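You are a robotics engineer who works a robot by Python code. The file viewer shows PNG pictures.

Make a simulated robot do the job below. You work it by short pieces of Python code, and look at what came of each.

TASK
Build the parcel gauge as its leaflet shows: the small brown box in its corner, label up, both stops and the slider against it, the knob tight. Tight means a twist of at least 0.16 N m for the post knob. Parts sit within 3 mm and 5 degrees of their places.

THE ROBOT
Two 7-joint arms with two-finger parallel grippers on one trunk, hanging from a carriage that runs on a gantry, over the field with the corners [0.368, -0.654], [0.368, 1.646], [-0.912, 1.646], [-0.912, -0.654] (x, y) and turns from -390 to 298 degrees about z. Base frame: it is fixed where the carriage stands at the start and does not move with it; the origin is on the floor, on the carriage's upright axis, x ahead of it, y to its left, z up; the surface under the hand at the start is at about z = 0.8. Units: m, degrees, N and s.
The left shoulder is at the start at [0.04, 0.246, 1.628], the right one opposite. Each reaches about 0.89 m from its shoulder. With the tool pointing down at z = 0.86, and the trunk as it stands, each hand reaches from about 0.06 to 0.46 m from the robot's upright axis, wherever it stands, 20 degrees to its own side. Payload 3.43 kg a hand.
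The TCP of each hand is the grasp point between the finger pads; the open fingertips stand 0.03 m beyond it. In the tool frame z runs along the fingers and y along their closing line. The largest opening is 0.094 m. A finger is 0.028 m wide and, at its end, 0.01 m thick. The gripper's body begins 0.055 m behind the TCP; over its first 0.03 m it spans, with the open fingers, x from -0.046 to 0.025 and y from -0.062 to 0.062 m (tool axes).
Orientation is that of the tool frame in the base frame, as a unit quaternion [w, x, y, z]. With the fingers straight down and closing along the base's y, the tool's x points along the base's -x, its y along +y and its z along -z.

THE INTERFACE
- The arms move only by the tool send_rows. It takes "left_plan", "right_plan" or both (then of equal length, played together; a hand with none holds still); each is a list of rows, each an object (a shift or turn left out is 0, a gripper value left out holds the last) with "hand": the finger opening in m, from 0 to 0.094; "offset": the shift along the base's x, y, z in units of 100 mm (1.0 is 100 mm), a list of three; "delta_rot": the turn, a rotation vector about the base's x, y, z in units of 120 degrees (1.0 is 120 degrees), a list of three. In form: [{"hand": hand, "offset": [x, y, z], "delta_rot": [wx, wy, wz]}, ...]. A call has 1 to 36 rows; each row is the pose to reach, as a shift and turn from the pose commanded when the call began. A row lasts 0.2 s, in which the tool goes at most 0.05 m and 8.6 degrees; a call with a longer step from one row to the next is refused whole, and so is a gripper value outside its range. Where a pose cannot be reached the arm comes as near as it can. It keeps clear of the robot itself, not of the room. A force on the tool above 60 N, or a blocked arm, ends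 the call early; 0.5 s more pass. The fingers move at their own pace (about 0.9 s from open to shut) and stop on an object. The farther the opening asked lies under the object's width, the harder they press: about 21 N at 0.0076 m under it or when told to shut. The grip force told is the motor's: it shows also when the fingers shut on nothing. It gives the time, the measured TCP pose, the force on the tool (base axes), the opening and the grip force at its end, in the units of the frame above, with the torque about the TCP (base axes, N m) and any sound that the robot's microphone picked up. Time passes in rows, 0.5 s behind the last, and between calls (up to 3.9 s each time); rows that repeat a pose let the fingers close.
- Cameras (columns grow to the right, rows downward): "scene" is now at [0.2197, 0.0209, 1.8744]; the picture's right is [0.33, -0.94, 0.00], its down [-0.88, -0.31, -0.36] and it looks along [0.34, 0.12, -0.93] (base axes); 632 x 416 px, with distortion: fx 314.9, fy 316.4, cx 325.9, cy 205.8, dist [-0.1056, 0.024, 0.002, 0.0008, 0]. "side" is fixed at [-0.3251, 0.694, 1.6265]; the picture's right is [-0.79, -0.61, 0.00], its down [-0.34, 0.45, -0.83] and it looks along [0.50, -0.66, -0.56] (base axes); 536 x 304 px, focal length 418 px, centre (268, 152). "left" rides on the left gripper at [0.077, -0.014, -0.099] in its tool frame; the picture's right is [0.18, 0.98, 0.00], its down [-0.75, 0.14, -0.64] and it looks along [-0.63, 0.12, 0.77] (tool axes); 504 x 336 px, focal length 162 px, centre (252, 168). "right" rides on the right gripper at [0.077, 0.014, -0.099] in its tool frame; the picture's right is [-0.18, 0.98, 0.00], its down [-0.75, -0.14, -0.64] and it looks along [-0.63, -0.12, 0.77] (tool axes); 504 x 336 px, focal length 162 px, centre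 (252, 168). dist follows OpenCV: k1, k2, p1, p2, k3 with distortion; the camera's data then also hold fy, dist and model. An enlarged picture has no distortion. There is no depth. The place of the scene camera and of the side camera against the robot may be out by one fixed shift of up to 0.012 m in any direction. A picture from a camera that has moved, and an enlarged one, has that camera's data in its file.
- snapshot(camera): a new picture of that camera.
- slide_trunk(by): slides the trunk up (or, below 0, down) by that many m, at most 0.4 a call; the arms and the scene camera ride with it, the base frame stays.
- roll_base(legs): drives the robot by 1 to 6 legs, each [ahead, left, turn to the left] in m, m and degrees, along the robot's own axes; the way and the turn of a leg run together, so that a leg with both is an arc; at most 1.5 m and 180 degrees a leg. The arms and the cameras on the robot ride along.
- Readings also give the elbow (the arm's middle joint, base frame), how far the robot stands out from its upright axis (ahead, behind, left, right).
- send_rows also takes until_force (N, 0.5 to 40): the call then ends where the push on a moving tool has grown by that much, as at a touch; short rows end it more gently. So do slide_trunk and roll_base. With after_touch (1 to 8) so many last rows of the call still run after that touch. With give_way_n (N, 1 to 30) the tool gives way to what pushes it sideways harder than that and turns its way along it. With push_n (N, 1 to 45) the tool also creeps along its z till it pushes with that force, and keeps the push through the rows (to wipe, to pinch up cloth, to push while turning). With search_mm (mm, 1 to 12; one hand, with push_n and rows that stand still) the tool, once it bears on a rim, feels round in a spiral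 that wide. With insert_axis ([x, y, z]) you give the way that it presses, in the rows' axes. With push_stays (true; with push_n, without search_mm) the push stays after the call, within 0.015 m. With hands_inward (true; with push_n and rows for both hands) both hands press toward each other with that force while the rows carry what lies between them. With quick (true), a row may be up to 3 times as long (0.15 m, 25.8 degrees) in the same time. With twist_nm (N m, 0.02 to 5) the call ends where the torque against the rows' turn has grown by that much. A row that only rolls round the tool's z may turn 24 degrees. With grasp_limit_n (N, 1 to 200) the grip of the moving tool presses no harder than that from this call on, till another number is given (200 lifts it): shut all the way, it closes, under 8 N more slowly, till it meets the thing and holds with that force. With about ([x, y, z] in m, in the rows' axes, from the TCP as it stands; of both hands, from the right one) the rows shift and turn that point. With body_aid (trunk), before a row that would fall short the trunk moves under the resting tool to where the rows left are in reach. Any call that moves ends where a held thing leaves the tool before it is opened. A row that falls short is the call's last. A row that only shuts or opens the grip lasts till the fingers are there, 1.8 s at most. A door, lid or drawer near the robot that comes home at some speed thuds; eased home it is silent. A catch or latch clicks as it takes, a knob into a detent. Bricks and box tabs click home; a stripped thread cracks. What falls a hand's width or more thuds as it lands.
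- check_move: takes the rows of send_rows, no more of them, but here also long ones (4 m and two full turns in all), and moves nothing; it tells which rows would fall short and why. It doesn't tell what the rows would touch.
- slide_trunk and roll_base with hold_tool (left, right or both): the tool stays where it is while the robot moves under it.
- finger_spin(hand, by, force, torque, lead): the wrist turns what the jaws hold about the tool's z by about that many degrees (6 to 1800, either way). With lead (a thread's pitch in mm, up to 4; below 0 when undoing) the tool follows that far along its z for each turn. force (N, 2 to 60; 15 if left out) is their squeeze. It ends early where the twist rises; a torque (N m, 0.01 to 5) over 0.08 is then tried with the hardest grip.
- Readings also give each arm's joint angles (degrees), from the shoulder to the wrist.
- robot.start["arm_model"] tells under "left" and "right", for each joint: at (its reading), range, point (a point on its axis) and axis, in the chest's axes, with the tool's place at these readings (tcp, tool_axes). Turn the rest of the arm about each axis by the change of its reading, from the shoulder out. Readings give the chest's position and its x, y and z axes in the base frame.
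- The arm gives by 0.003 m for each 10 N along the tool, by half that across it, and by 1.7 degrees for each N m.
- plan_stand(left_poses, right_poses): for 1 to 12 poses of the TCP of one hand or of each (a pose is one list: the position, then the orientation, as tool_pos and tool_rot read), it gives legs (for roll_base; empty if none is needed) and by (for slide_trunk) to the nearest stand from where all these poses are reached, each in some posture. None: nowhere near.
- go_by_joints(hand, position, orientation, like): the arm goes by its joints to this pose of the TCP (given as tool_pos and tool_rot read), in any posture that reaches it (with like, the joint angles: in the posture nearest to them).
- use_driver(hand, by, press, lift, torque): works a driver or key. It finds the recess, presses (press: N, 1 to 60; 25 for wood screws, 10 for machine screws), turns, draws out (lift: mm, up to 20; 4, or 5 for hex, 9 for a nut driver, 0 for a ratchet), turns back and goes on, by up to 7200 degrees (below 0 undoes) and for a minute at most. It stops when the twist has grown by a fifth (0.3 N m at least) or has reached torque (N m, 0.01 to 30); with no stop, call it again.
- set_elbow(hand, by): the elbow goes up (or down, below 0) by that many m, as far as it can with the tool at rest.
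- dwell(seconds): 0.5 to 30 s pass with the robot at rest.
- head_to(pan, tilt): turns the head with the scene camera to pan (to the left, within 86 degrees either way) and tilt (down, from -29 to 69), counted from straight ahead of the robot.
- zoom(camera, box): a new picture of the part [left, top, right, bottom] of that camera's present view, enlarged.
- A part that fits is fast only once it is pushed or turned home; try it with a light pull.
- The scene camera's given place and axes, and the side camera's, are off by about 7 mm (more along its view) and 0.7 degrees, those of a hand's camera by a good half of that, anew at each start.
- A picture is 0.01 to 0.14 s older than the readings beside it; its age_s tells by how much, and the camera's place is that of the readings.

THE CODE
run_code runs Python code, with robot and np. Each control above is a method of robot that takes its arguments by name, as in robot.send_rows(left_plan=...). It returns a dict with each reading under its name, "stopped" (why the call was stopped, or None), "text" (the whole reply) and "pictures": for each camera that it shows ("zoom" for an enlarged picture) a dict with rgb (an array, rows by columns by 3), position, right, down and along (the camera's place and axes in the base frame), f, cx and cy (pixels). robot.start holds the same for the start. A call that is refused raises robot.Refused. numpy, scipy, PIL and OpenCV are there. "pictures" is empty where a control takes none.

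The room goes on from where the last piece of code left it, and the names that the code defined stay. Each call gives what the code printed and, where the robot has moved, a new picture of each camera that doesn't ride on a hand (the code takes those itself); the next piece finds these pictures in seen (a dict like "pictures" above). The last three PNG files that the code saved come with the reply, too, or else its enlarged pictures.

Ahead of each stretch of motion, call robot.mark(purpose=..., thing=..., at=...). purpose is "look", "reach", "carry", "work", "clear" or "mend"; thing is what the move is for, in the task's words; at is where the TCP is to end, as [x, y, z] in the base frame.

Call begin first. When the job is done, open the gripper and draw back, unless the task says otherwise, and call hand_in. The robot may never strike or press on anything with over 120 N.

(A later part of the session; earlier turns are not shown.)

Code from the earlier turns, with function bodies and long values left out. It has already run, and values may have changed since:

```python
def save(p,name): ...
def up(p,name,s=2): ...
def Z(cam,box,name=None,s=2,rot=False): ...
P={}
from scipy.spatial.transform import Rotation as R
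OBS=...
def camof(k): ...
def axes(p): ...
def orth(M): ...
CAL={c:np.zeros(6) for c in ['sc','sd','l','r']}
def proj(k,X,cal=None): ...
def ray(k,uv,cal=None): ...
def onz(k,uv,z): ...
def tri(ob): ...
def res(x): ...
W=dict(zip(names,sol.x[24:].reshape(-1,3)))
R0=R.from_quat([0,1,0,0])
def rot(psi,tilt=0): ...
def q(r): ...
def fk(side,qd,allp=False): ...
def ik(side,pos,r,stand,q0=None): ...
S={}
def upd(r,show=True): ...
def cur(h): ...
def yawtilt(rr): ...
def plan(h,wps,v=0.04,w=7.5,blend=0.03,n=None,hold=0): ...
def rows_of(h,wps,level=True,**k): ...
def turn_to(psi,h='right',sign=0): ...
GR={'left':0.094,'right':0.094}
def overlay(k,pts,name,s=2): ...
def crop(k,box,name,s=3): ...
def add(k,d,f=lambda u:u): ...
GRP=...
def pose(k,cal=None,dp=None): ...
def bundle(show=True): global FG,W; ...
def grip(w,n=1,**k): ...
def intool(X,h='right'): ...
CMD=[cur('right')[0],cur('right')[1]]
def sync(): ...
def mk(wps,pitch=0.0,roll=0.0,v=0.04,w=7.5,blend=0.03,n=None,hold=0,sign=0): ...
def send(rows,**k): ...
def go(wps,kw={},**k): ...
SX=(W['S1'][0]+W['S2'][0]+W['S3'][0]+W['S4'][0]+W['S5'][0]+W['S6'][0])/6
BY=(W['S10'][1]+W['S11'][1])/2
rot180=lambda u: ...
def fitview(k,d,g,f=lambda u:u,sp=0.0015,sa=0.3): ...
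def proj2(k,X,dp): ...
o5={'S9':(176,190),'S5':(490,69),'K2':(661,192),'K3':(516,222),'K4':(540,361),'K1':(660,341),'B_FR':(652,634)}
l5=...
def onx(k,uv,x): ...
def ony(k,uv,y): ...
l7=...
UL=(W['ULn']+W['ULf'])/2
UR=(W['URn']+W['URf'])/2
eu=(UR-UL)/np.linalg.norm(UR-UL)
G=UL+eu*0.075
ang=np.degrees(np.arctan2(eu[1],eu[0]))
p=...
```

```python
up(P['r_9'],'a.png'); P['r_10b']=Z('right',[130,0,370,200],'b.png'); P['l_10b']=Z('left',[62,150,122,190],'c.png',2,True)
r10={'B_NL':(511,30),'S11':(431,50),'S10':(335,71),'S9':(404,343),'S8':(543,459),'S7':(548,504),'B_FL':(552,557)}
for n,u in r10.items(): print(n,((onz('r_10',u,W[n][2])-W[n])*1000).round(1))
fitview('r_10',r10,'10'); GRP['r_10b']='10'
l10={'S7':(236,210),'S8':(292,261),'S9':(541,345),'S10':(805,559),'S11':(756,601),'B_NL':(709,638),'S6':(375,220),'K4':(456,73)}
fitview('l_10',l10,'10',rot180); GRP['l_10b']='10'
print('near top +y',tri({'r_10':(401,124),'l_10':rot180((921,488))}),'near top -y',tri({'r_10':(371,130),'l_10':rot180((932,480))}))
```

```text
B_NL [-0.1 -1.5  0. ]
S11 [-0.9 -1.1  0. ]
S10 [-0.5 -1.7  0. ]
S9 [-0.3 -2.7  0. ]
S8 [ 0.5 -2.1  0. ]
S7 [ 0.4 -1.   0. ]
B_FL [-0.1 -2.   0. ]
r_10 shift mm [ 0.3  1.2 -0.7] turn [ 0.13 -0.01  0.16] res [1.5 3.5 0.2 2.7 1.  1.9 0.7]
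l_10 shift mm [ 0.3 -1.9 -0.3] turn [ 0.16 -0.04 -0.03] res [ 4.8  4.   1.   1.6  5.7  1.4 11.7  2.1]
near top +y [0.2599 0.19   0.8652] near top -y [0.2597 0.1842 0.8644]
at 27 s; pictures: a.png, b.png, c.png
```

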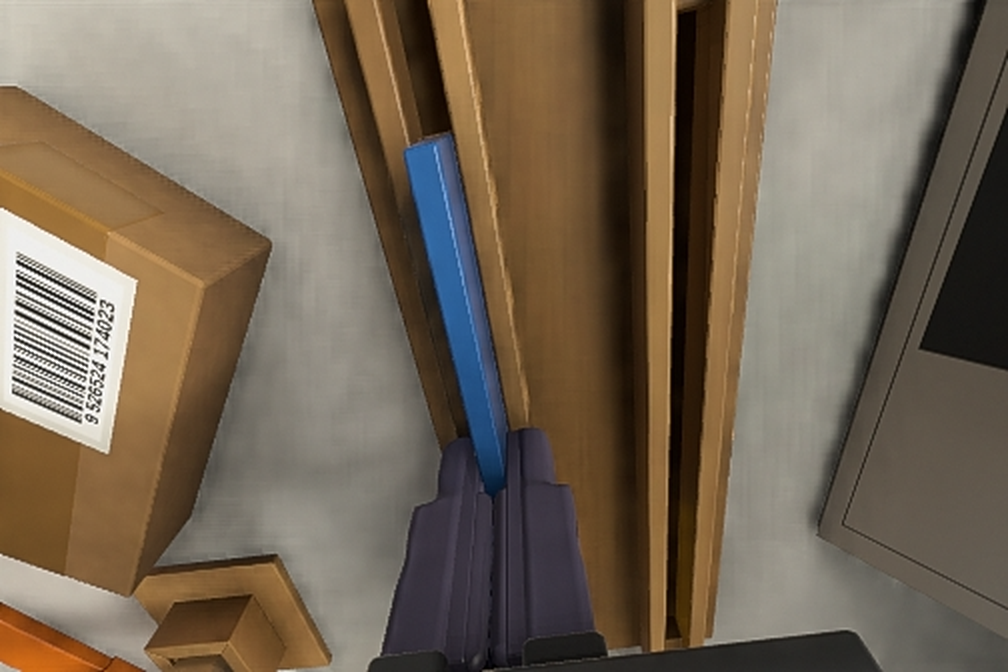

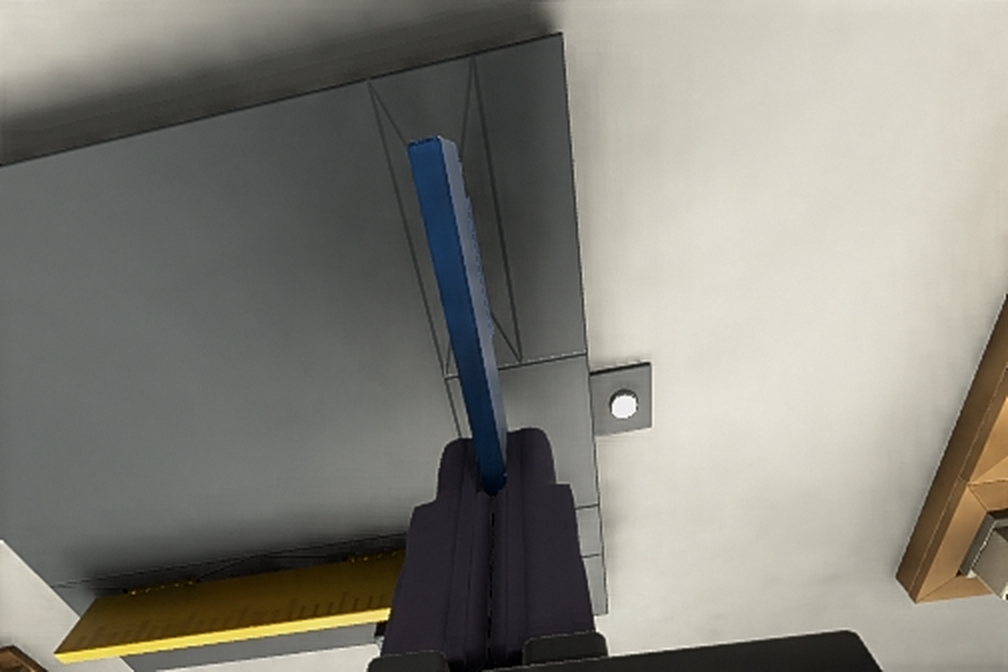

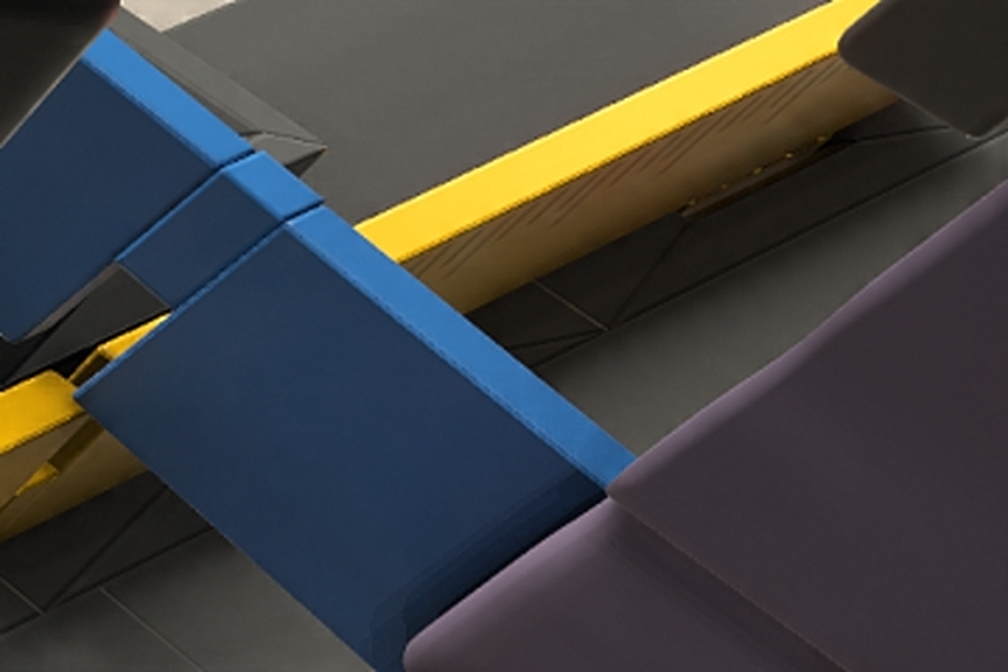

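```python
l10.pop('S6'); l10['S7']=(235,208); 
fitview('l_10',l10,'10',rot180)
for n,u in [('S6',(609,330)),('K4',(328,147))]: print(n,rot180(proj('l_10b',W[n])),u)
for yy in (0.1885,0.190):
    print(yy,[ony('l_10b',rot180(u),yy) for u in [(222,170),(288,222),(75,396),(8,340)]])
    print([ony('l_10',rot180(u),yy) for u in [(921,488),(783,518),(740,484),(704,492),(598,396),(626,381)]])
print('yellow notch left wall, far corner',onz('l_10b',rot180((52,370)),0.8442), 'right wall far',onz('l_10b',rot180((100,347)),0.8442),'yellow edge',onz('l_10b',rot180((355,227)),0.8442),onz('l_10b',rot180((398,262)),0.8442))
def toolray(k,uv):
    p=P[k]; c=CAL['r']; A=orth(np.array([[-0.18,0.98,0],[-0.75,-0.14,-0.64],[-0.63,-0.12,0.77]]).T)
    return p
```

```text
l_10 shift mm [ 0.2 -2.3 -0.4] turn [ 0.16 -0.11 -0.08] res [2.8 3.  1.5 1.6 5.7 1.4 2.9]
S6 (np.float64(32.20224304152316), np.float64(608.4248114163362)) (609, 330)
K4 (np.float64(318.2661864582951), np.float64(150.40576475226453)) (328, 147)
0.1885 [array([0.3898, 0.1885, 0.8762]), array([0.3827, 0.1885, 0.8757]), array([0.3852, 0.1885, 0.8465]), array([0.3934, 0.1885, 0.8469])]
[array([0.2596, 0.1885, 0.8642]), array([0.2621, 0.1885, 0.8351]), array([0.2716, 0.1885, 0.835 ]), array([0.2726, 0.1885, 0.8259]), array([0.3017, 0.1885, 0.8283]), array([0.3018, 0.1885, 0.8379])]
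0.19 [array([0.3895, 0.19  , 0.8772]), array([0.3823, 0.19  , 0.8767]), array([0.3848, 0.19  , 0.8477]), array([0.393 , 0.19  , 0.8481])]
[array([0.2599, 0.19  , 0.8652]), array([0.2624, 0.19  , 0.8363]), array([0.2718, 0.19  , 0.8362]), array([0.2729, 0.19  , 0.8272]), array([0.3018, 0.19  , 0.8295]), array([0.3019, 0.19  , 0.8391])]
yellow notch left wall, far corner [0.3894 0.1844 0.8442] right wall far [0.3894 0.1769 0.8442] yellow edge [0.3895 0.1352 0.8442] [0.384  0.136  0.8442]
at 27 s; pictures: none, as the robot has not moved
```

```python
robot.mark(purpose='mend',thing='blue rule',at=[0.3337,0.1837,0.888])
p=CMD[0].copy()
go([(p+[0,0,0.008],0,0),(p+[0,-0.001,0.0085],0,0)],pitch=3.4,n=4,blend=0,hold=1)
P['r_11']=Z('right',[130,0,370,200],'a.png');P['l_11']=Z('left',[10,70,150,195],'b.png',2,True); P['l_11b']=Z('left',[62,150,122,190],'c.png',2,True)
```

```text
stopped: None | t 28.0
  > right joints allow a turn about the tool's z of: [90.0, -360.0]
  R pos [0.3334 0.1833 0.8891] psi/tilt [ 0.11  3.21 -0.11] F [0.5, 0.1, -0.6] T [-0.01, 0.05, -0.01] w 0.0049 g 21.3 q [-3.0, -1.2, -44.9, 85.3, 12.1, -86.3, 32.8]
  cmd [0.3337 0.1827 0.8885] [0.  3.4 0. ] err mm [-0.3  0.6  0.6]
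at 28 s; pictures: scene, side, a.png, b.png, c.png
```

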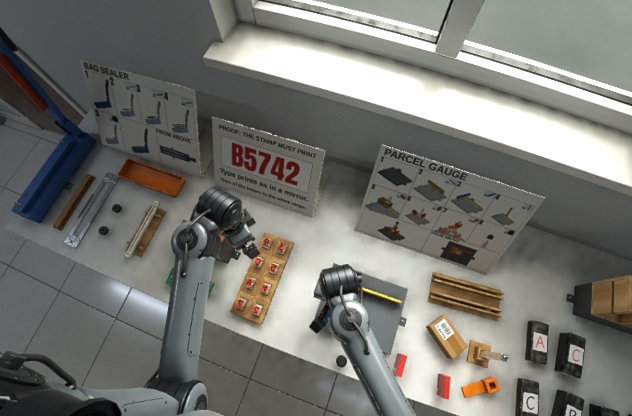

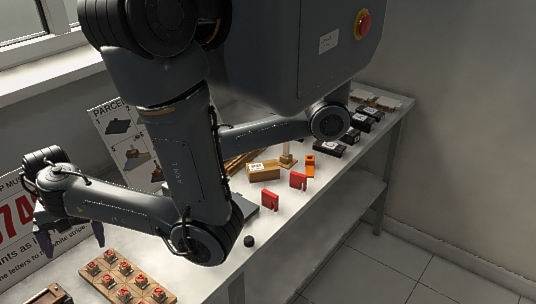

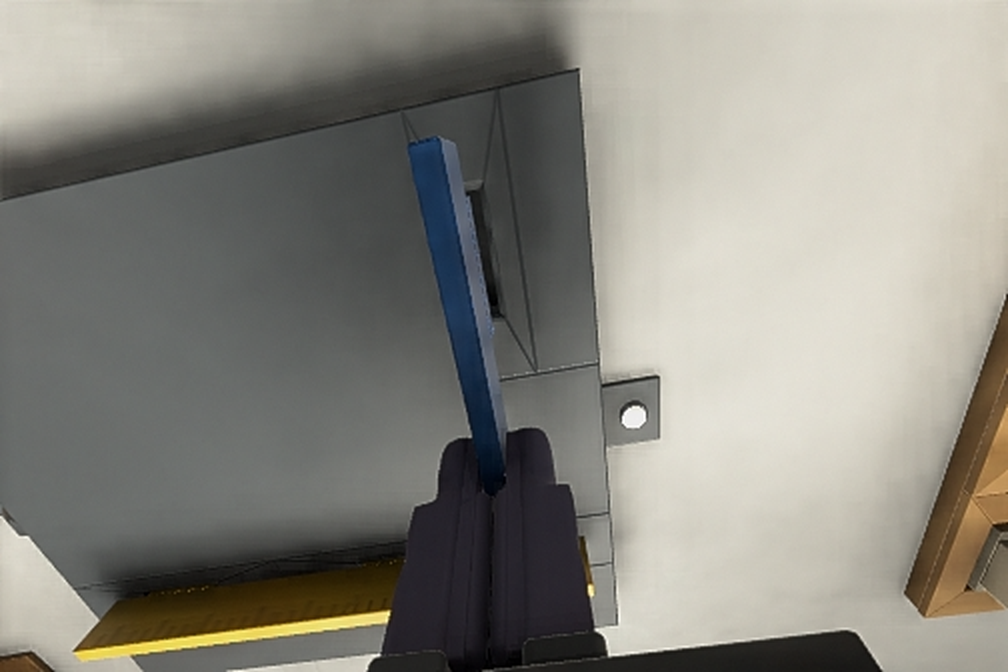

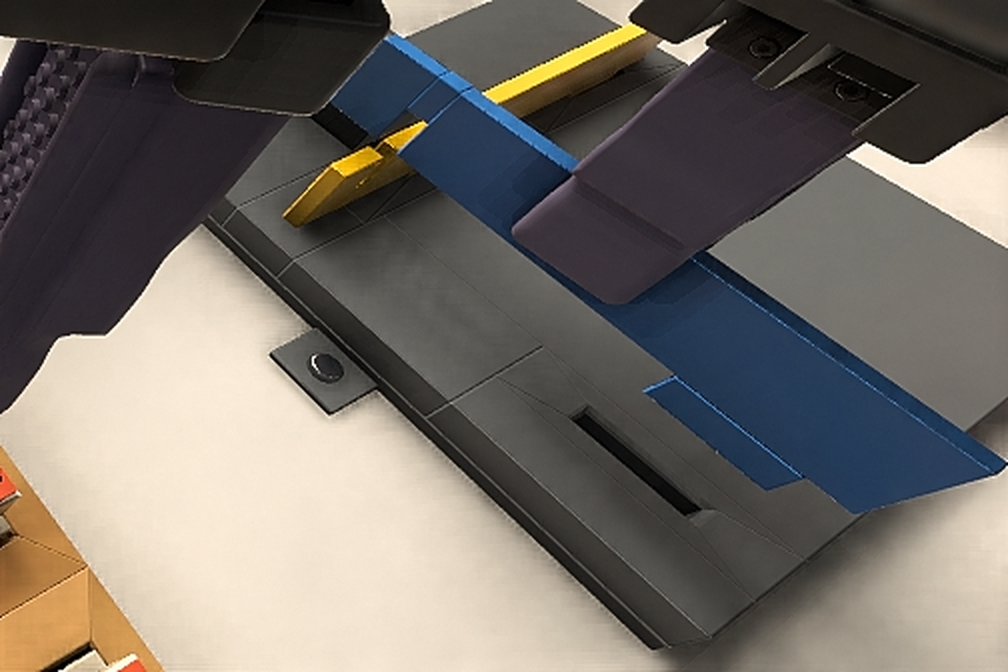

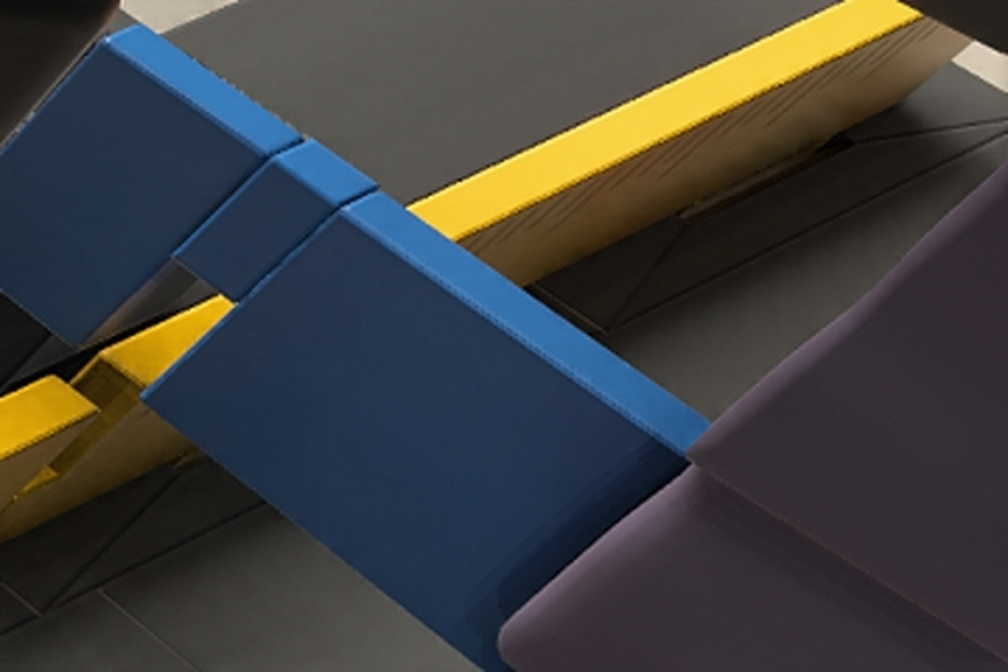

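```python
for k in ['l_5','l_6','l_7','l_7b','l_10','l_10b','l_11','l_11b']: GRP[k]='5'
GRP.update({'sc_7':'7','sc_8':'8','r_6':'6','r_11':'11'})
l5.pop('S6',None); add('l_5',{n:u for n,u in l5.items()},rot180)
add('l_7',{'S7':(76,321),'S8':(193,428),'S9':(712,610),'S6':(340,352),'K3':(410,97),'K4':(528,44),'FYLf':(261,230),'FYLn':(289,254),'FYN1f':(342,190),'FYN1n':(373,213),'FYN2f':(372,176),'FYN2n':(404,199),'FYLb':(190,360)},rot180)
add('l_11',{'S9':(541,346),'S10':(807,558),'S11':(757,601),'B_NL':(712,637),'S8':(294,259)},rot180)
add('l_11b',{'S6':(609,331),'FYN1f':(52,374),'FYN1n':(98,409),'FYN2f':(100,351),'FYN2n':(145,386)},rot180)
add('sc_8',{'B_FL':(393,65),'B_FR':(994,277),'B_NL':(217,578),'B_NR':(858,822),'S7':(363,156),'S8':(341,219),'S5':(452,189),'S6':(434,251),'S1':(969,373),'S2':(951,440),'S3':(722,283),'S4':(705,350),'S9':(404,419),'S10':(339,621),'S11':(273,596),'K1':(635,146),'K2':(555,117),'K3':(529,198),'K4':(610,228),'FYLf':(384,179),'FYLn':(378,197),'FYRf':(943,380),'FYRn':(939,396)})
add('sc_7',{'B_FL':(328,20),'S7':(245,267),'S8':(184,438),'S5':(489,354),'S6':(438,527),'K3':(690,378),'K4':(907,456),'FYLf':(302,318),'FYLn':(286,359),'FYN1f':(433,365),'FYN1n':(421,406),'FYN2f':(489,386),'FYN2n':(475,427),'FYLb':(281,397)})
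add('r_11',{'B_NL':(579,69),'S11':(498,88),'S10':(401,111),'S8':(610,513),'S7':(613,563),'B_FL':(618,624),'S2':(74,589),'FYRf':(78,661),'FYRn':(75,651)})
add('r_6',{'S9':(128,200),'S5':(484,61),'K2':(683,202),'K3':(513,237),'K4':(539,394),'K1':(678,371),'FYN2f':(420,66),'FYN2n':(386,73)})
add('r_5',o5); add('r_10',r10)
OBS['O1'].pop('sc_stops',None)
SHOW=['B_FL','B_FR','B_NR','B_NL','K1','K2','K3','K4','S5','S6','S9','S10','S11','stud','knob']+[n for n in OBS if n.startswith('FY')]
bundle()
print('near top +y',tri({'r_11':(440,138),'l_11':rot180((996,475))}))
```

```text
sc [-4.762   4.265   1.6454] [ 0.112   0.3567 -0.3164]
sd [ 1.6548  1.6109 -2.4931] [-0.1011 -0.1705 -0.0342]
l [-0.8151  0.9494 -0.3495] [-0.0275 -0.0104  0.1437]
r [-0.1197 -0.6571  0.8256] [-0.2239  0.7601 -0.458 ]
('l', '0') [-0.  -0.1 -0.1] [0.03 0.03 0.01]
('l', '2') [-0.   0.2  0.2] [-0.04 -0.02 -0.01]
('l', '5') [-0.  -0.2 -0.1] [ 0.01 -0.03 -0.01]
('r', '0') [-0.2 -0.1  0.1] [-0.03  0.03  0.02]
('r', '10') [-0.2  0.8 -0. ] [0.06 0.02 0.08]
('r', '11') [ 0.1  0.2 -0.1] [ 0.05 -0.02 -0.02]
('r', '2') [0.3 0.  0.2] [ 0.04 -0.07 -0.06]
('r', '3') [-0.1  0.2  0.4] [-0.01  0.13  0.09]
('r', '5') [ 0.2 -0.8 -0.7] [-0.06 -0.05  0.04]
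('r', '6') [ 0.2 -0.5  0.1] [-0.01 -0.02 -0.02]
('sc', '0') [ 0.  -0.  -0.2] [-0.01 -0.02  0.01]
('sc', '2') [0.  0.  0.1] [ 0.01 -0.    0.02]
('sc', '7') [-0.1 -0.  -0. ] [-0.01  0.01 -0.02]
('sc', '8') [0.  0.  0.1] [-0.    0.01 -0.  ]
finger [0.0137 0.0003 0.0299]
B_FL [0.433  0.2155 0.8161] [0.6 0.7 1.1 0.5 1.  1.2 1.2]
B_FR [ 0.433  -0.0091  0.8161] [1.  0.3 1.  0.8 0.4 0.1 1.1 0.2 1.7]
B_NR [ 0.2486 -0.0094  0.8161] [0.9 0.6 0.9 0.7]
B_NL [0.2484 0.2154 0.8161] [1.9 0.8 0.1 0.2 0.8 0.3 0.9]
S5 [0.3981 0.1807 0.8161] [0.9 1.4 1.8 0.5 1.2 0.9]
S6 [0.3746 0.18   0.8165] [  3.5   0.8   4.  627.3   2.1   1.5]
S9 [0.3182 0.1721 0.8163] [0.4 1.7 0.8 0.9 0.3 2.8 0.8 1.2 1.8 2.1]
S10 [0.2486 0.1714 0.8162] [0.3 1.1 0.6 1.5 2.3 1.1 1. ]
S11 [0.2487 0.1956 0.8163] [0.6 2.7 1.8 1.8 1.8 1.2 0.9]
K1 [0.4292 0.1258 0.8442] [1.4 1.1 0.7 1.1 0.7 1.1 0.7]
K2 [0.4293 0.1554 0.8436] [0.8 0.5 1.1 0.4 0.5 0.7 0.8]
K3 [0.3996 0.1553 0.8436] [1.3 0.8 0.2 1.9 0.3 0.5 1.5 1.1]
K4 [0.3995 0.126  0.8439] [1.1 1.1 1.9 0.8 0.9 1.2 2.2 3.7]
stud [ 0.328  -0.2503  0.9472] [0.9 0.8 0.4]
knob [0.1893 0.1081 0.8174] [0.4 0.4]
FYLf [0.3897 0.205  0.8451] [0.2 3.  0.8]
FYLn [0.3842 0.2053 0.845 ] [1.5 6.3 0.5]
FYN1f [0.3894 0.1872 0.846 ] [2.7 4.4 2.1]
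FYN1n [0.384 0.187 0.846] [2.9 4.  1.7]
FYN2f [0.3893 0.1798 0.846 ] [4.5 4.  2.3 1.1]
FYN2n [0.3839 0.1798 0.846 ] [3.1 3.3 1.7 1.9]
FYLb [0.3838 0.2051 0.8163] [2.5 2.4]
FYRf [0.3883 0.0053 0.8467] [0.5 0.5]
FYRn [0.3838 0.0052 0.8449] [1.8 1.7]
near top +y [0.2573 0.1856 0.8755]
at 28 s; pictures: none, as the robot has not moved
```

```python
OBS['S6'].pop('l_11b'); 
yy=0.1857
print([ony('l_11b',rot180(u),yy) for u in [(104,41),(270,156),(340,208),(141,398),(78,346)]])
print([ony('l_11',rot180(u),yy) for u in [(996,475),(859,514),(806,479),(769,490),(643,390),(675,378)]])
print('slot',[onz('l_11',rot180(u),0.8161) for u in [(568,416),(589,404),(716,517),(697,528)]])
print('slot',[onz('sc_8',u,0.8161) for u in [(343,452),(368,461),(334,564),(308,555)]])
```

```text
[array([0.4068, 0.1857, 0.8787]), array([0.3889, 0.1857, 0.8786]), array([0.3815, 0.1857, 0.8782]), array([0.3818, 0.1857, 0.8491]), array([0.3894, 0.1857, 0.8495])]
[array([0.2571, 0.1857, 0.8756]), array([0.2576, 0.1857, 0.8475]), array([0.2674, 0.1857, 0.8462]), array([0.2678, 0.1857, 0.8371]), array([0.2981, 0.1857, 0.8371]), array([0.2974, 0.1857, 0.8462])]
slot [array([0.3007, 0.1883, 0.8161]), array([0.3005, 0.1787, 0.8161]), array([0.2652, 0.181 , 0.8161]), array([0.2657, 0.189 , 0.8161])]
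slot [array([0.3007, 0.1884, 0.8161]), array([0.3008, 0.1793, 0.8161]), array([0.2656, 0.1793, 0.8161]), array([0.2654, 0.1886, 0.8161])]
at 28 s; pictures: none, as the robot has not moved
```

```python
robot.mark(purpose='carry',thing='blue rule',at=[0.335,0.1835,0.857])
p=CMD[0].copy()
r1=mk([(p+[0.0014,0.0002,-0.004],0,0)],pitch=4.4,n=2)
last=r1[-1]
rows=r1+[{'hand':0,'offset':[0.014,0.002,-z*10],'delta_rot':last['delta_rot']} for z in (0.009,0.014,0.019,0.024,0.029,0.033,0.037)]
send(rows,until_force=8)
P['r_12']=Z('right',[130,0,370,200],'a.png');P['l_12']=Z('left',[10,70,150,195],'b.png',2,True); P['l_12b']=Z('left',[72,140,132,180],'c.png',2,True)
```

```text
stopped: stopped in row 7 (right hand): the force on the tool changed by as much as was asked; the commanded pose now lies on the row's line, as far along as the tool got | t 29.9
  > right joints allow a turn about the tool's z of: [70.0, -360.0]
  > stopped in row 7 (right hand): the force on the tool changed by as much as was asked; the commanded pose now lies on the row's line, as far along as the tool got
  R pos [0.3341 0.1835 0.872 ] psi/tilt [0.   3.78 0.  ] F [0.2, 0.0, -1.3] T [0.02, 0.01, 0.01] w 0.0049 g 21.2 q [-2.7, -2.7, -43.4, 81.1, 11.4, -83.6, 32.1]
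  cmd [0.3341 0.1835 0.872 ] [0.   3.78 0.  ] err mm [0. 0. 0.]
at 30 s; pictures: scene, side, a.png, b.png, c.png
```

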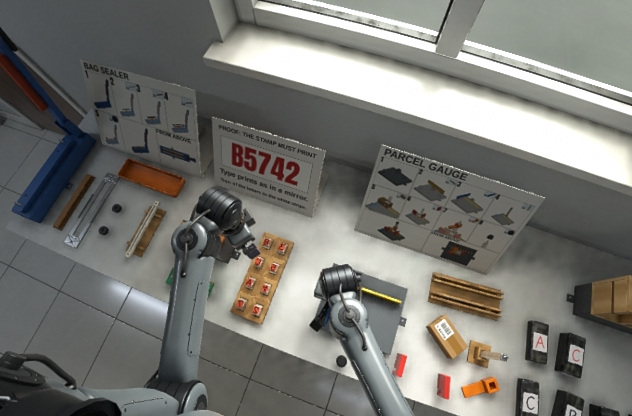

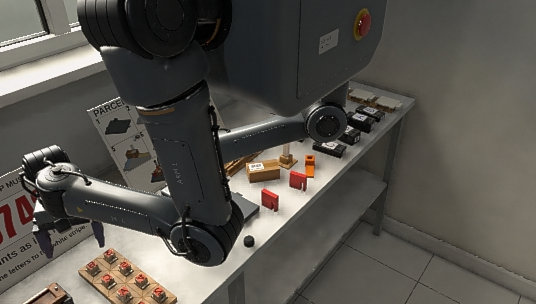

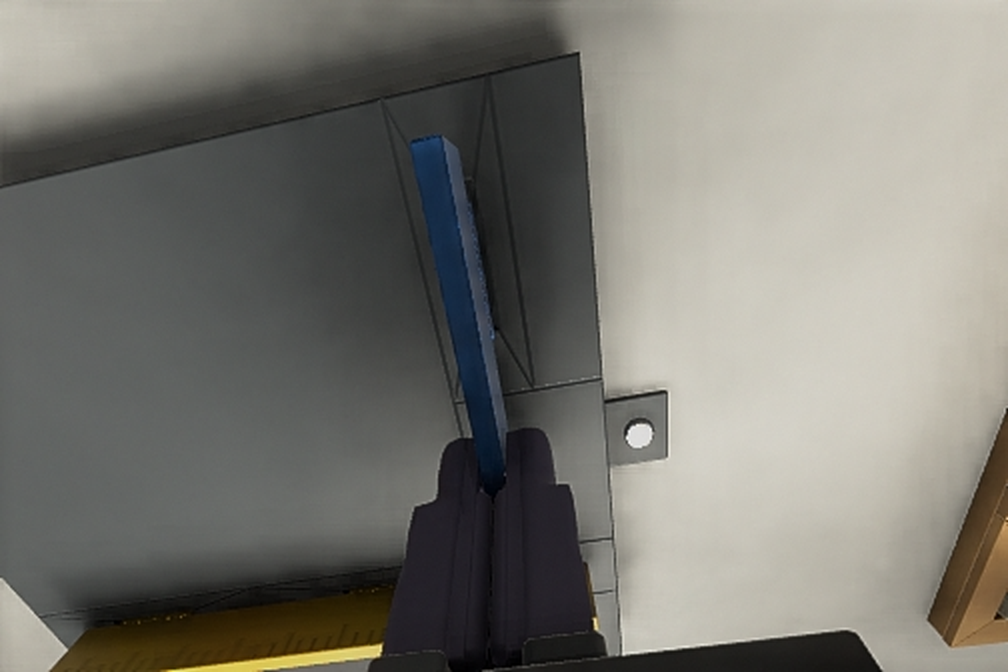

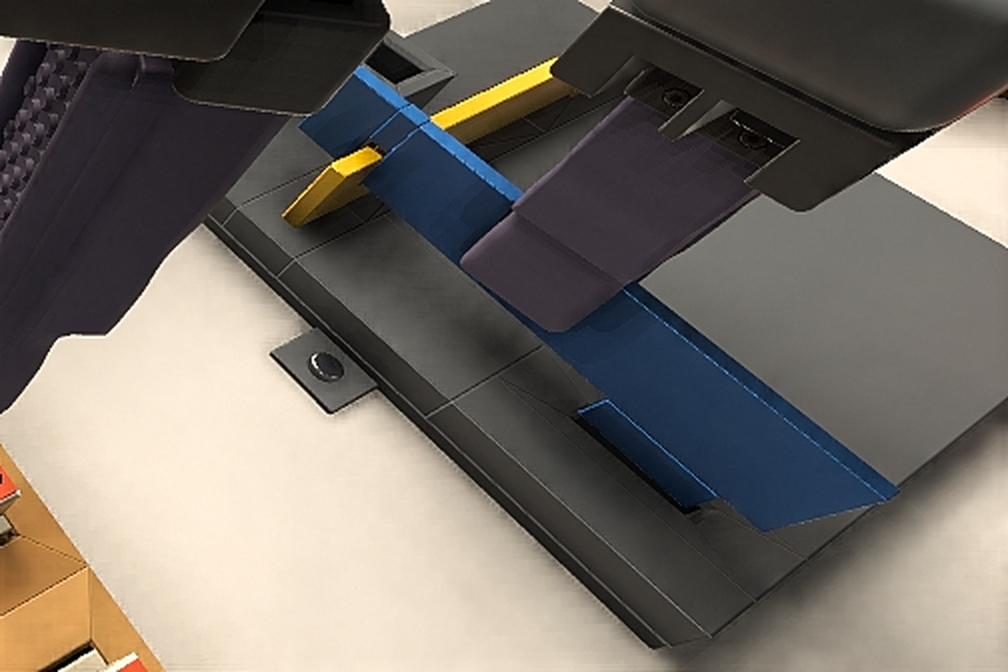

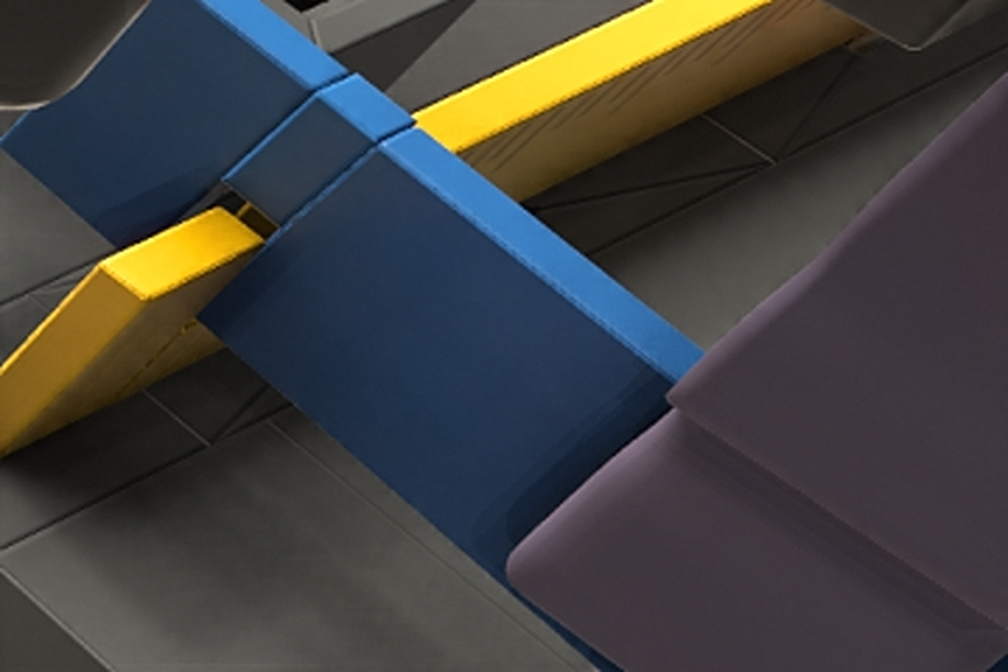

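```python
GRP.update({'l_12':'5','l_12b':'5'})
zt=0.8458
print('yellow wall',[onz('l_12b',rot180(u),zt) for u in [(218,208),(265,241),(101,265),(143,300)]])
print('ceiling if at yellow top',[onz('l_12b',rot180(u),zt) for u in [(225,181),(282,228)]])
r12={'B_NL':(579,52),'S11':(489,74),'S10':(382,99),'S9':(455,404),'S8':(612,537),'S7':(615,590),'S2':(39,617)}
fitview('r_12',r12,'12')
print('near top +y',tri({'r_12':(442,135),'l_12':rot180((888,500))}),tri({'r_12':(411,142),'l_12':rot180((899,491))}))
for yy in (0.184,0.1855):
  print(yy,[ony('l_12b',rot180(u),yy) for u in [(318,92),(382,143),(225,181),(282,228),(199,317),(116,247),(0,142)]])
  print([ony('l_12',rot180(u),yy) for u in [(888,500),(762,531),(718,498),(686,508),(578,411),(607,399)]])
P['sc_12']=Z('scene',[305,280,365,335],'a.png'); P['l_12c']=Z('left',[88,155,112,175],'b.png',2,True)
```

```text
yellow wall [array([0.3887, 0.1877, 0.8458]), array([0.3835, 0.1873, 0.8458]), array([0.3885, 0.2057, 0.8458]), array([0.3834, 0.2058, 0.8458])]
ceiling if at yellow top [array([0.391 , 0.1836, 0.8458]), array([0.384 , 0.184 , 0.8458])]
r_12 shift mm [-0.2  0.7 -0.7] turn [0.11 0.01 0.02] res [0.3 1.2 0.5 2.  1.5 1.4 1.3]
near top +y [0.2587 0.1871 0.8559] [0.2587 0.1815 0.8555]
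0.184 [array([0.3904, 0.184 , 0.8608]), array([0.383 , 0.184 , 0.8604]), array([0.3909, 0.184 , 0.8461]), array([0.384 , 0.184 , 0.8458]), array([0.3835, 0.184 , 0.8309]), array([0.3942, 0.184 , 0.8312]), array([0.4103, 0.184 , 0.8324])]
[array([0.258 , 0.184 , 0.8537]), array([0.2596, 0.184 , 0.8243]), array([0.2693, 0.184 , 0.8236]), array([0.2697, 0.184 , 0.8142]), array([0.3003, 0.184 , 0.8158]), array([0.2997, 0.184 , 0.8256])]
0.1855 [array([0.39  , 0.1855, 0.8618]), array([0.3827, 0.1855, 0.8615]), array([0.3905, 0.1855, 0.8472]), array([0.3836, 0.1855, 0.8469]), array([0.3832, 0.1855, 0.8321]), array([0.3938, 0.1855, 0.8324]), array([0.4099, 0.1855, 0.8336])]
[array([0.2583, 0.1855, 0.8548]), array([0.2599, 0.1855, 0.8256]), array([0.2696, 0.1855, 0.8248]), array([0.2699, 0.1855, 0.8155]), array([0.3004, 0.1855, 0.8171]), array([0.2998, 0.1855, 0.8269])]
at 30 s; pictures: a.png, b.png
```

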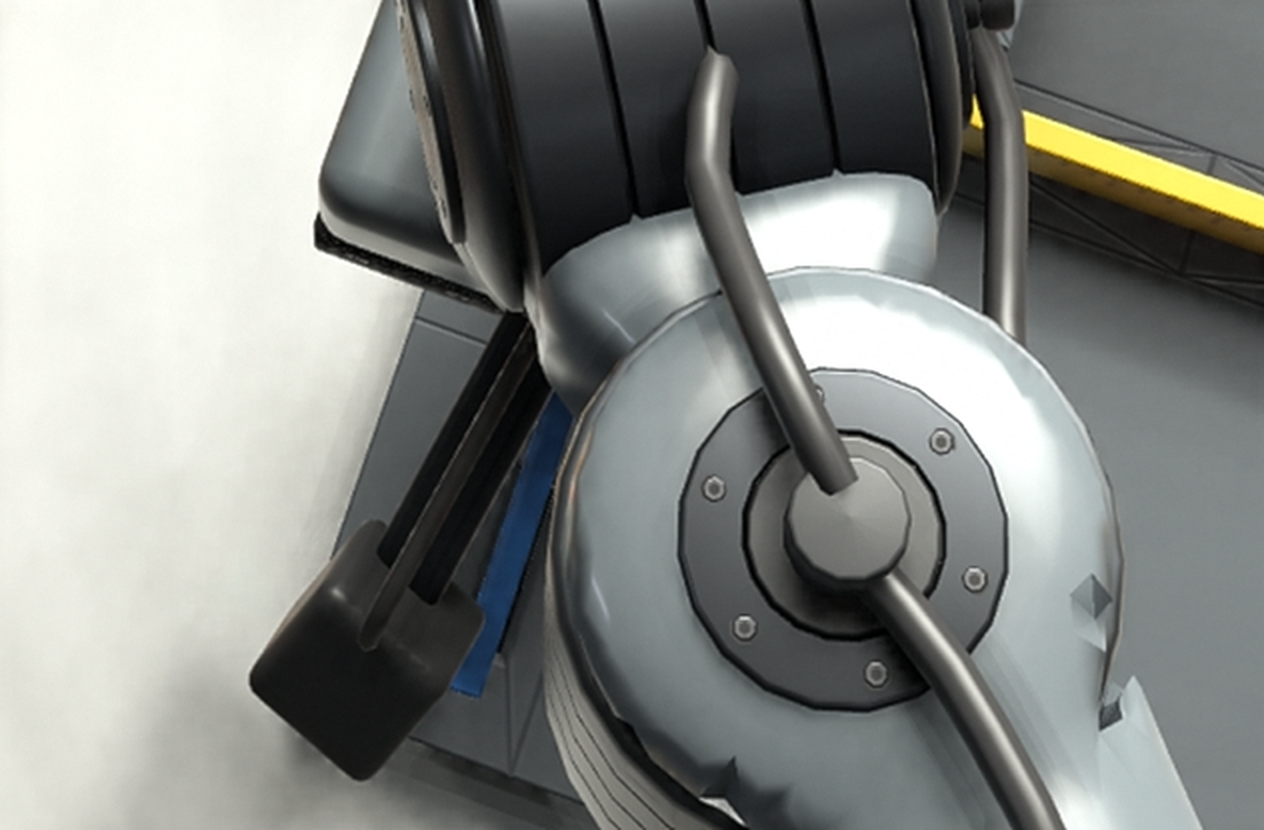

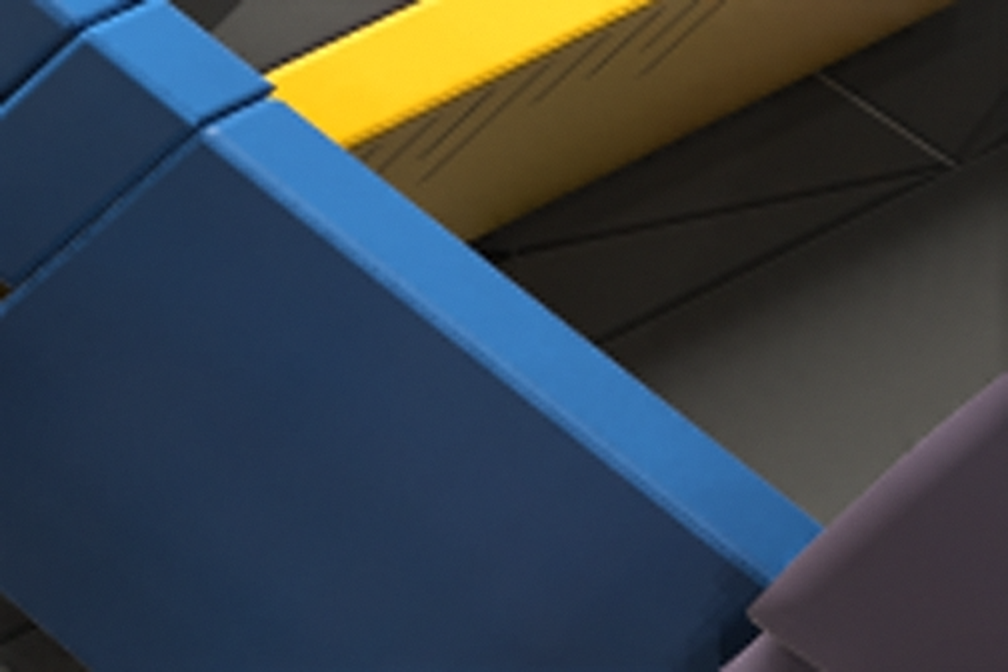

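```python
robot.mark(purpose='mend',thing='blue rule',at=[0.335,0.1835,0.858])
dr=[0,2.4/120,0]
rows=[{'hand':0,'offset':[0.002,0,0.022],'delta_rot':[0,1.2/120,0]},{'hand':0,'offset':[0.004,0,0.03],'delta_rot':dr}]+[{'hand':0,'offset':[0.004,0,-z*10],'delta_rot':dr} for z in (-0.001,0.002,0.005,0.009,0.013,0.017,0.02)]
send(rows,until_force=6)
P['r_13']=Z('right',[130,0,370,200],'a.png');P['l_13']=Z('left',[10,70,150,195],'b.png',2,True); P['l_13b']=Z('left',[80,138,140,178],'c.png',2,True)
```

```text
stopped: stopped in row 9 (right hand): the force on the tool changed by as much as was asked; the commanded pose now lies on the row's line, as far along as the tool got | t 32.3
  > right joints allow a turn about the tool's z of: [50.0, -350.0]
  > stopped in row 9 (right hand): the force on the tool changed by as much as was asked; the commanded pose now lies on the row's line, as far along as the tool got
  R pos [0.3348 0.1835 0.8576] psi/tilt [-0.01  6.77 -0.12] F [0.2, 0.3, 0.8] T [0.03, 0.0, -0.03] w 0.0049 g 20.9 q [-2.2, -5.2, -40.1, 76.5, 9.9, -83.3, 30.4]
  cmd [0.3348 0.1835 0.8576] [-0.01  6.77 -0.12] err mm [0. 0. 0.]
at 32 s; pictures: scene, side, a.png, b.png, c.png
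```

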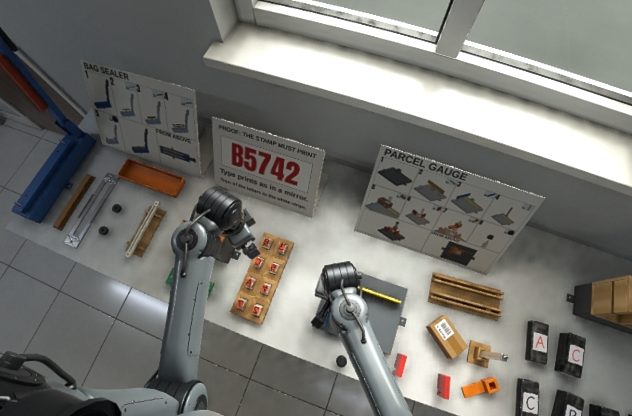

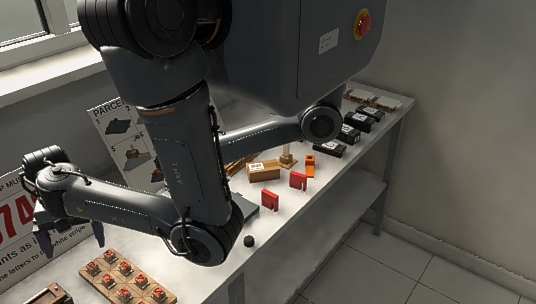

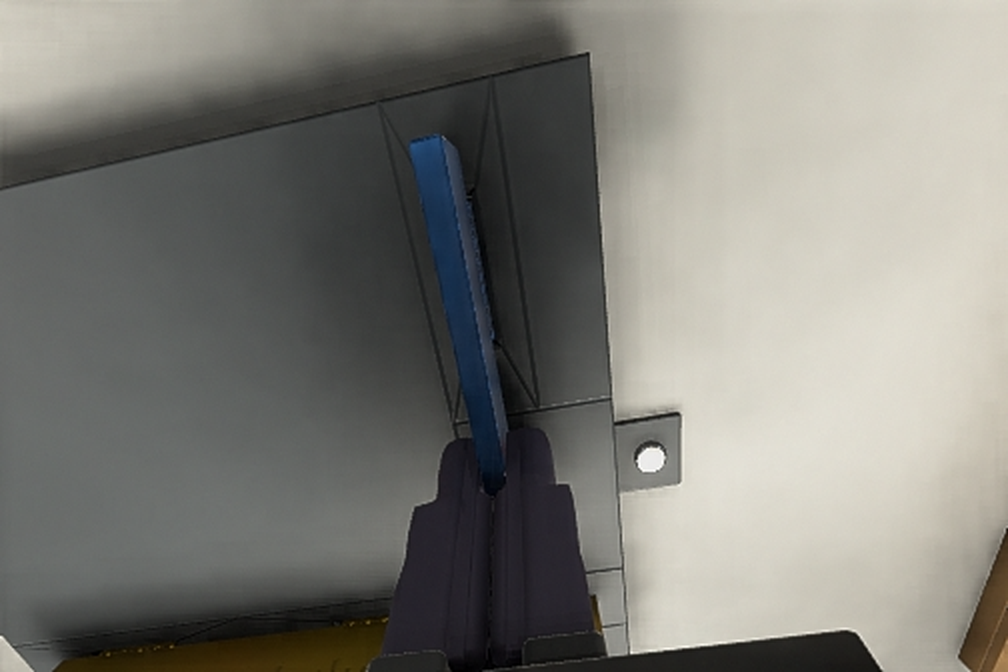

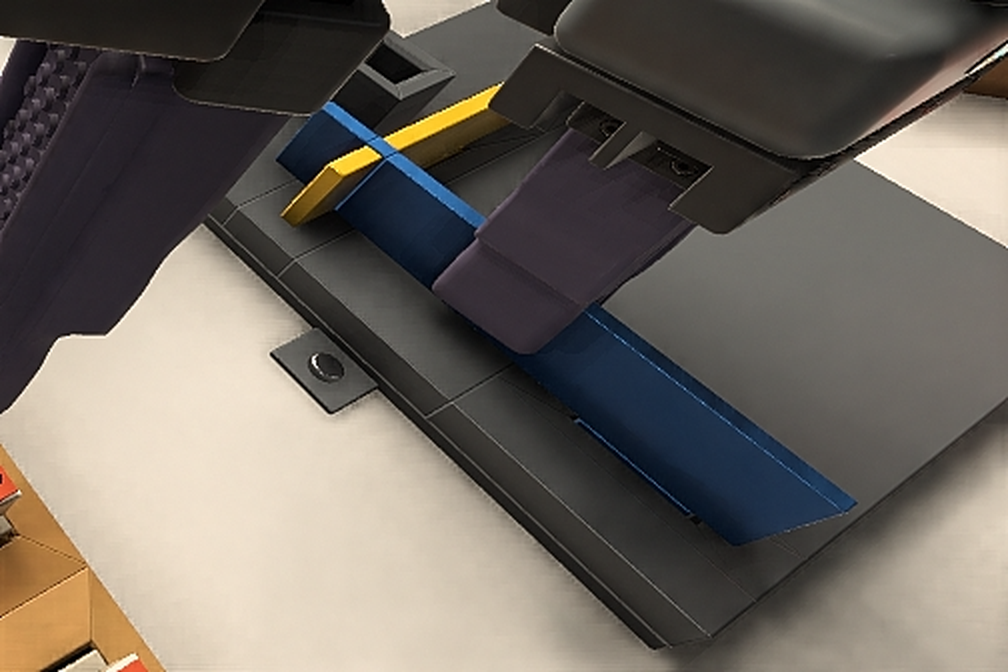

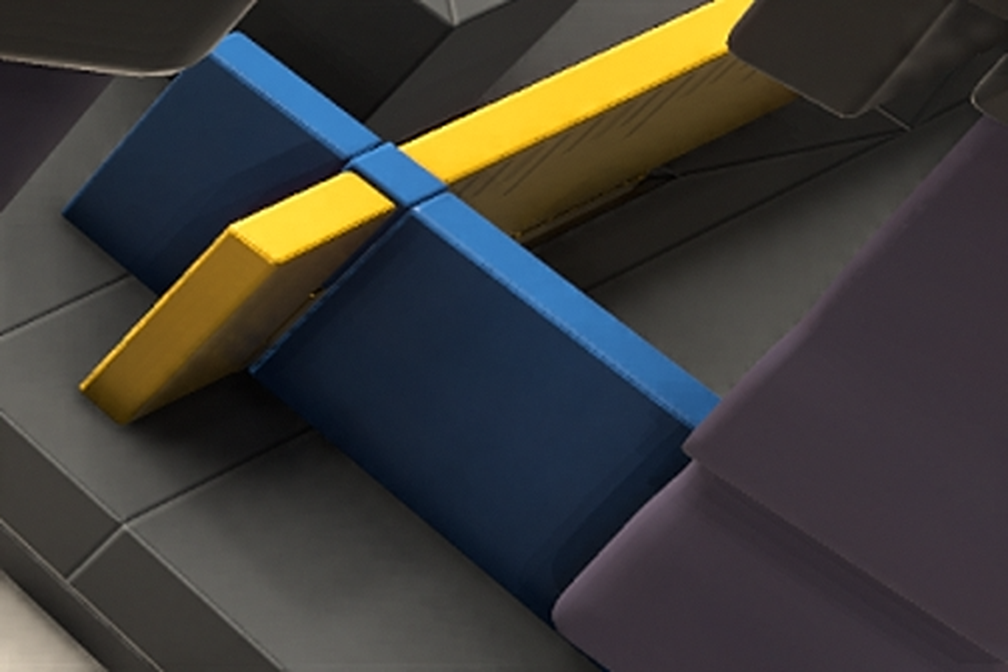

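```python
import inspect
def mk(wps,pitch=0.0,roll=0.0,v=0.04,w=7.5,blend=0.03,n=None,hold=0,vs=None):
    p0,r0=CMD; y0,pi0,ro0=(r0*R0.inv()).as_euler('ZYX',degrees=True)
    a0=wps[0][1]
    if a0 is not None and abs(a0-y0)>270: y0+=360*np.round((a0-y0)/360)
    K=[np.r_[p0,y0,GR['right']]]
    for p,a,g in wps: K.append(np.r_[p,K[-1][3] if a is None else a,K[-1][4] if g is None else g])
    K=np.array(K); d=np.diff(K,axis=0); vv=np.array(vs) if vs else v
    L=np.maximum(np.maximum(np.linalg.norm(d[:,:3],axis=1)/vv,np.abs(d[:,3])/w),1e-3); s=np.r_[0,np.cumsum(L)]
    u=np.linspace(0,s[-1],1001); D=np.array([np.interp(u,s,K[:,j]) for j in range(5)]).T
    m=int(min(300,blend/v/s[-1]*1000))
    if m>0 and len(K)>2:
        E=np.r_[2*D[0]-D[m:0:-1],D,2*D[-1]-D[-2:-m-2:-1]]; ker=np.ones(2*m+1)/(2*m+1)
        D=np.array([np.convolve(E[:,j],ker,'valid') for j in range(5)]).T
    N=n or int(np.ceil(s[-1]))+2
    sp=np.ones(N)
    if N>=7: sp[0]=0.4; sp[1]=0.85; sp[-1]=0.25; sp[-2]=0.6; sp[-3]=0.9
    elif N>=5: sp[0]=sp[-1]=0.35; sp[1]=sp[-2]=0.75
    elif N>=3: sp[0]=sp[-1]=0.6
    f=np.cumsum(sp)/sp.sum(); f=np.r_[f,np.ones(hold)]
    O=np.array([np.interp(f*s[-1],u,D[:,j]) for j in range(5)]).T
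    rows=[]
    for o,fi in zip(O,f):
        rr=R.from_euler('ZYX',[o[3],pi0+(pitch-pi0)*fi,ro0+(roll-ro0)*fi],degrees=True)*R0
        rows.append({'hand':float(np.clip(o[4],0,0.094)),'offset':[float(x) for x in (o[:3]-p0)*10],'delta_rot':[float(x) for x in np.degrees((rr*r0.inv()).as_rotvec())/120]})
    return rows
robot.mark(purpose='clear',thing='blue rule',at=[0.335,0.1835,0.90])
grip(0.022)
PC=np.mean([W['PT%d'%i] for i in (1,2,3,4)],0); print(PC,W['stud'])
robot.mark(purpose='reach',thing='post',at=[PC[0],PC[1],0.925])
p=CMD[0].copy()
go([(p+[0,0,0.05],0,0.022),([0.33,-0.10,0.985],1,0.04),([PC[0],PC[1],0.998],1.2,0.04),([PC[0],PC[1],0.975],1.2,0.04)],blend=0.02,vs=[0.03,0.045,0.035,0.015])
P['r_14']=Z('right',[150,40,350,200],'a.png'); overlay('r_14',W.values(),'a.png'); P['sc_14']=Z('scene',[310,255,415,355],'b.png'); P['l_14']=Z('left',[10,70,150,195],'c.png',2,True)
```

```text
stopped: None | t 33.0
  > right joints allow a turn about the tool's z of: [50.0, -350.0]
  R pos [0.3348 0.1834 0.8575] psi/tilt [-0.01  6.77 -0.12] F [-1.3, -0.5, 0.1] T [0.02, -0.01, 0.02] w 0.0219 g 0.0 q [-2.2, -5.2, -40.1, 76.5, 9.9, -83.3, 30.4]
  cmd [0.3348 0.1835 0.8576] [-0.01  6.77 -0.12] err mm [ 0.  -0.1 -0.1]
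[ 0.3279 -0.2506  0.9332] [ 0.328  -0.2503  0.9472]
stopped: None | t 36.8
  > right joints allow a turn about the tool's z of: [250.0, -80.0]
  R pos [ 0.3277 -0.2519  0.9748] psi/tilt [1.26 0.   0.  ] F [-0.1, -0.5, 0.1] T [-0.03, 0.02, 0.02] w 0.04 g 0.0 q [-14.0, -8.0, 30.9, 112.8, 4.0, -96.7, -37.1]
  cmd [ 0.3279 -0.2506  0.975 ] [1.2 0.  0. ] err mm [-0.2 -1.3 -0.2]
at 37 s; pictures: scene, side, a.png, b.png, c.png
```

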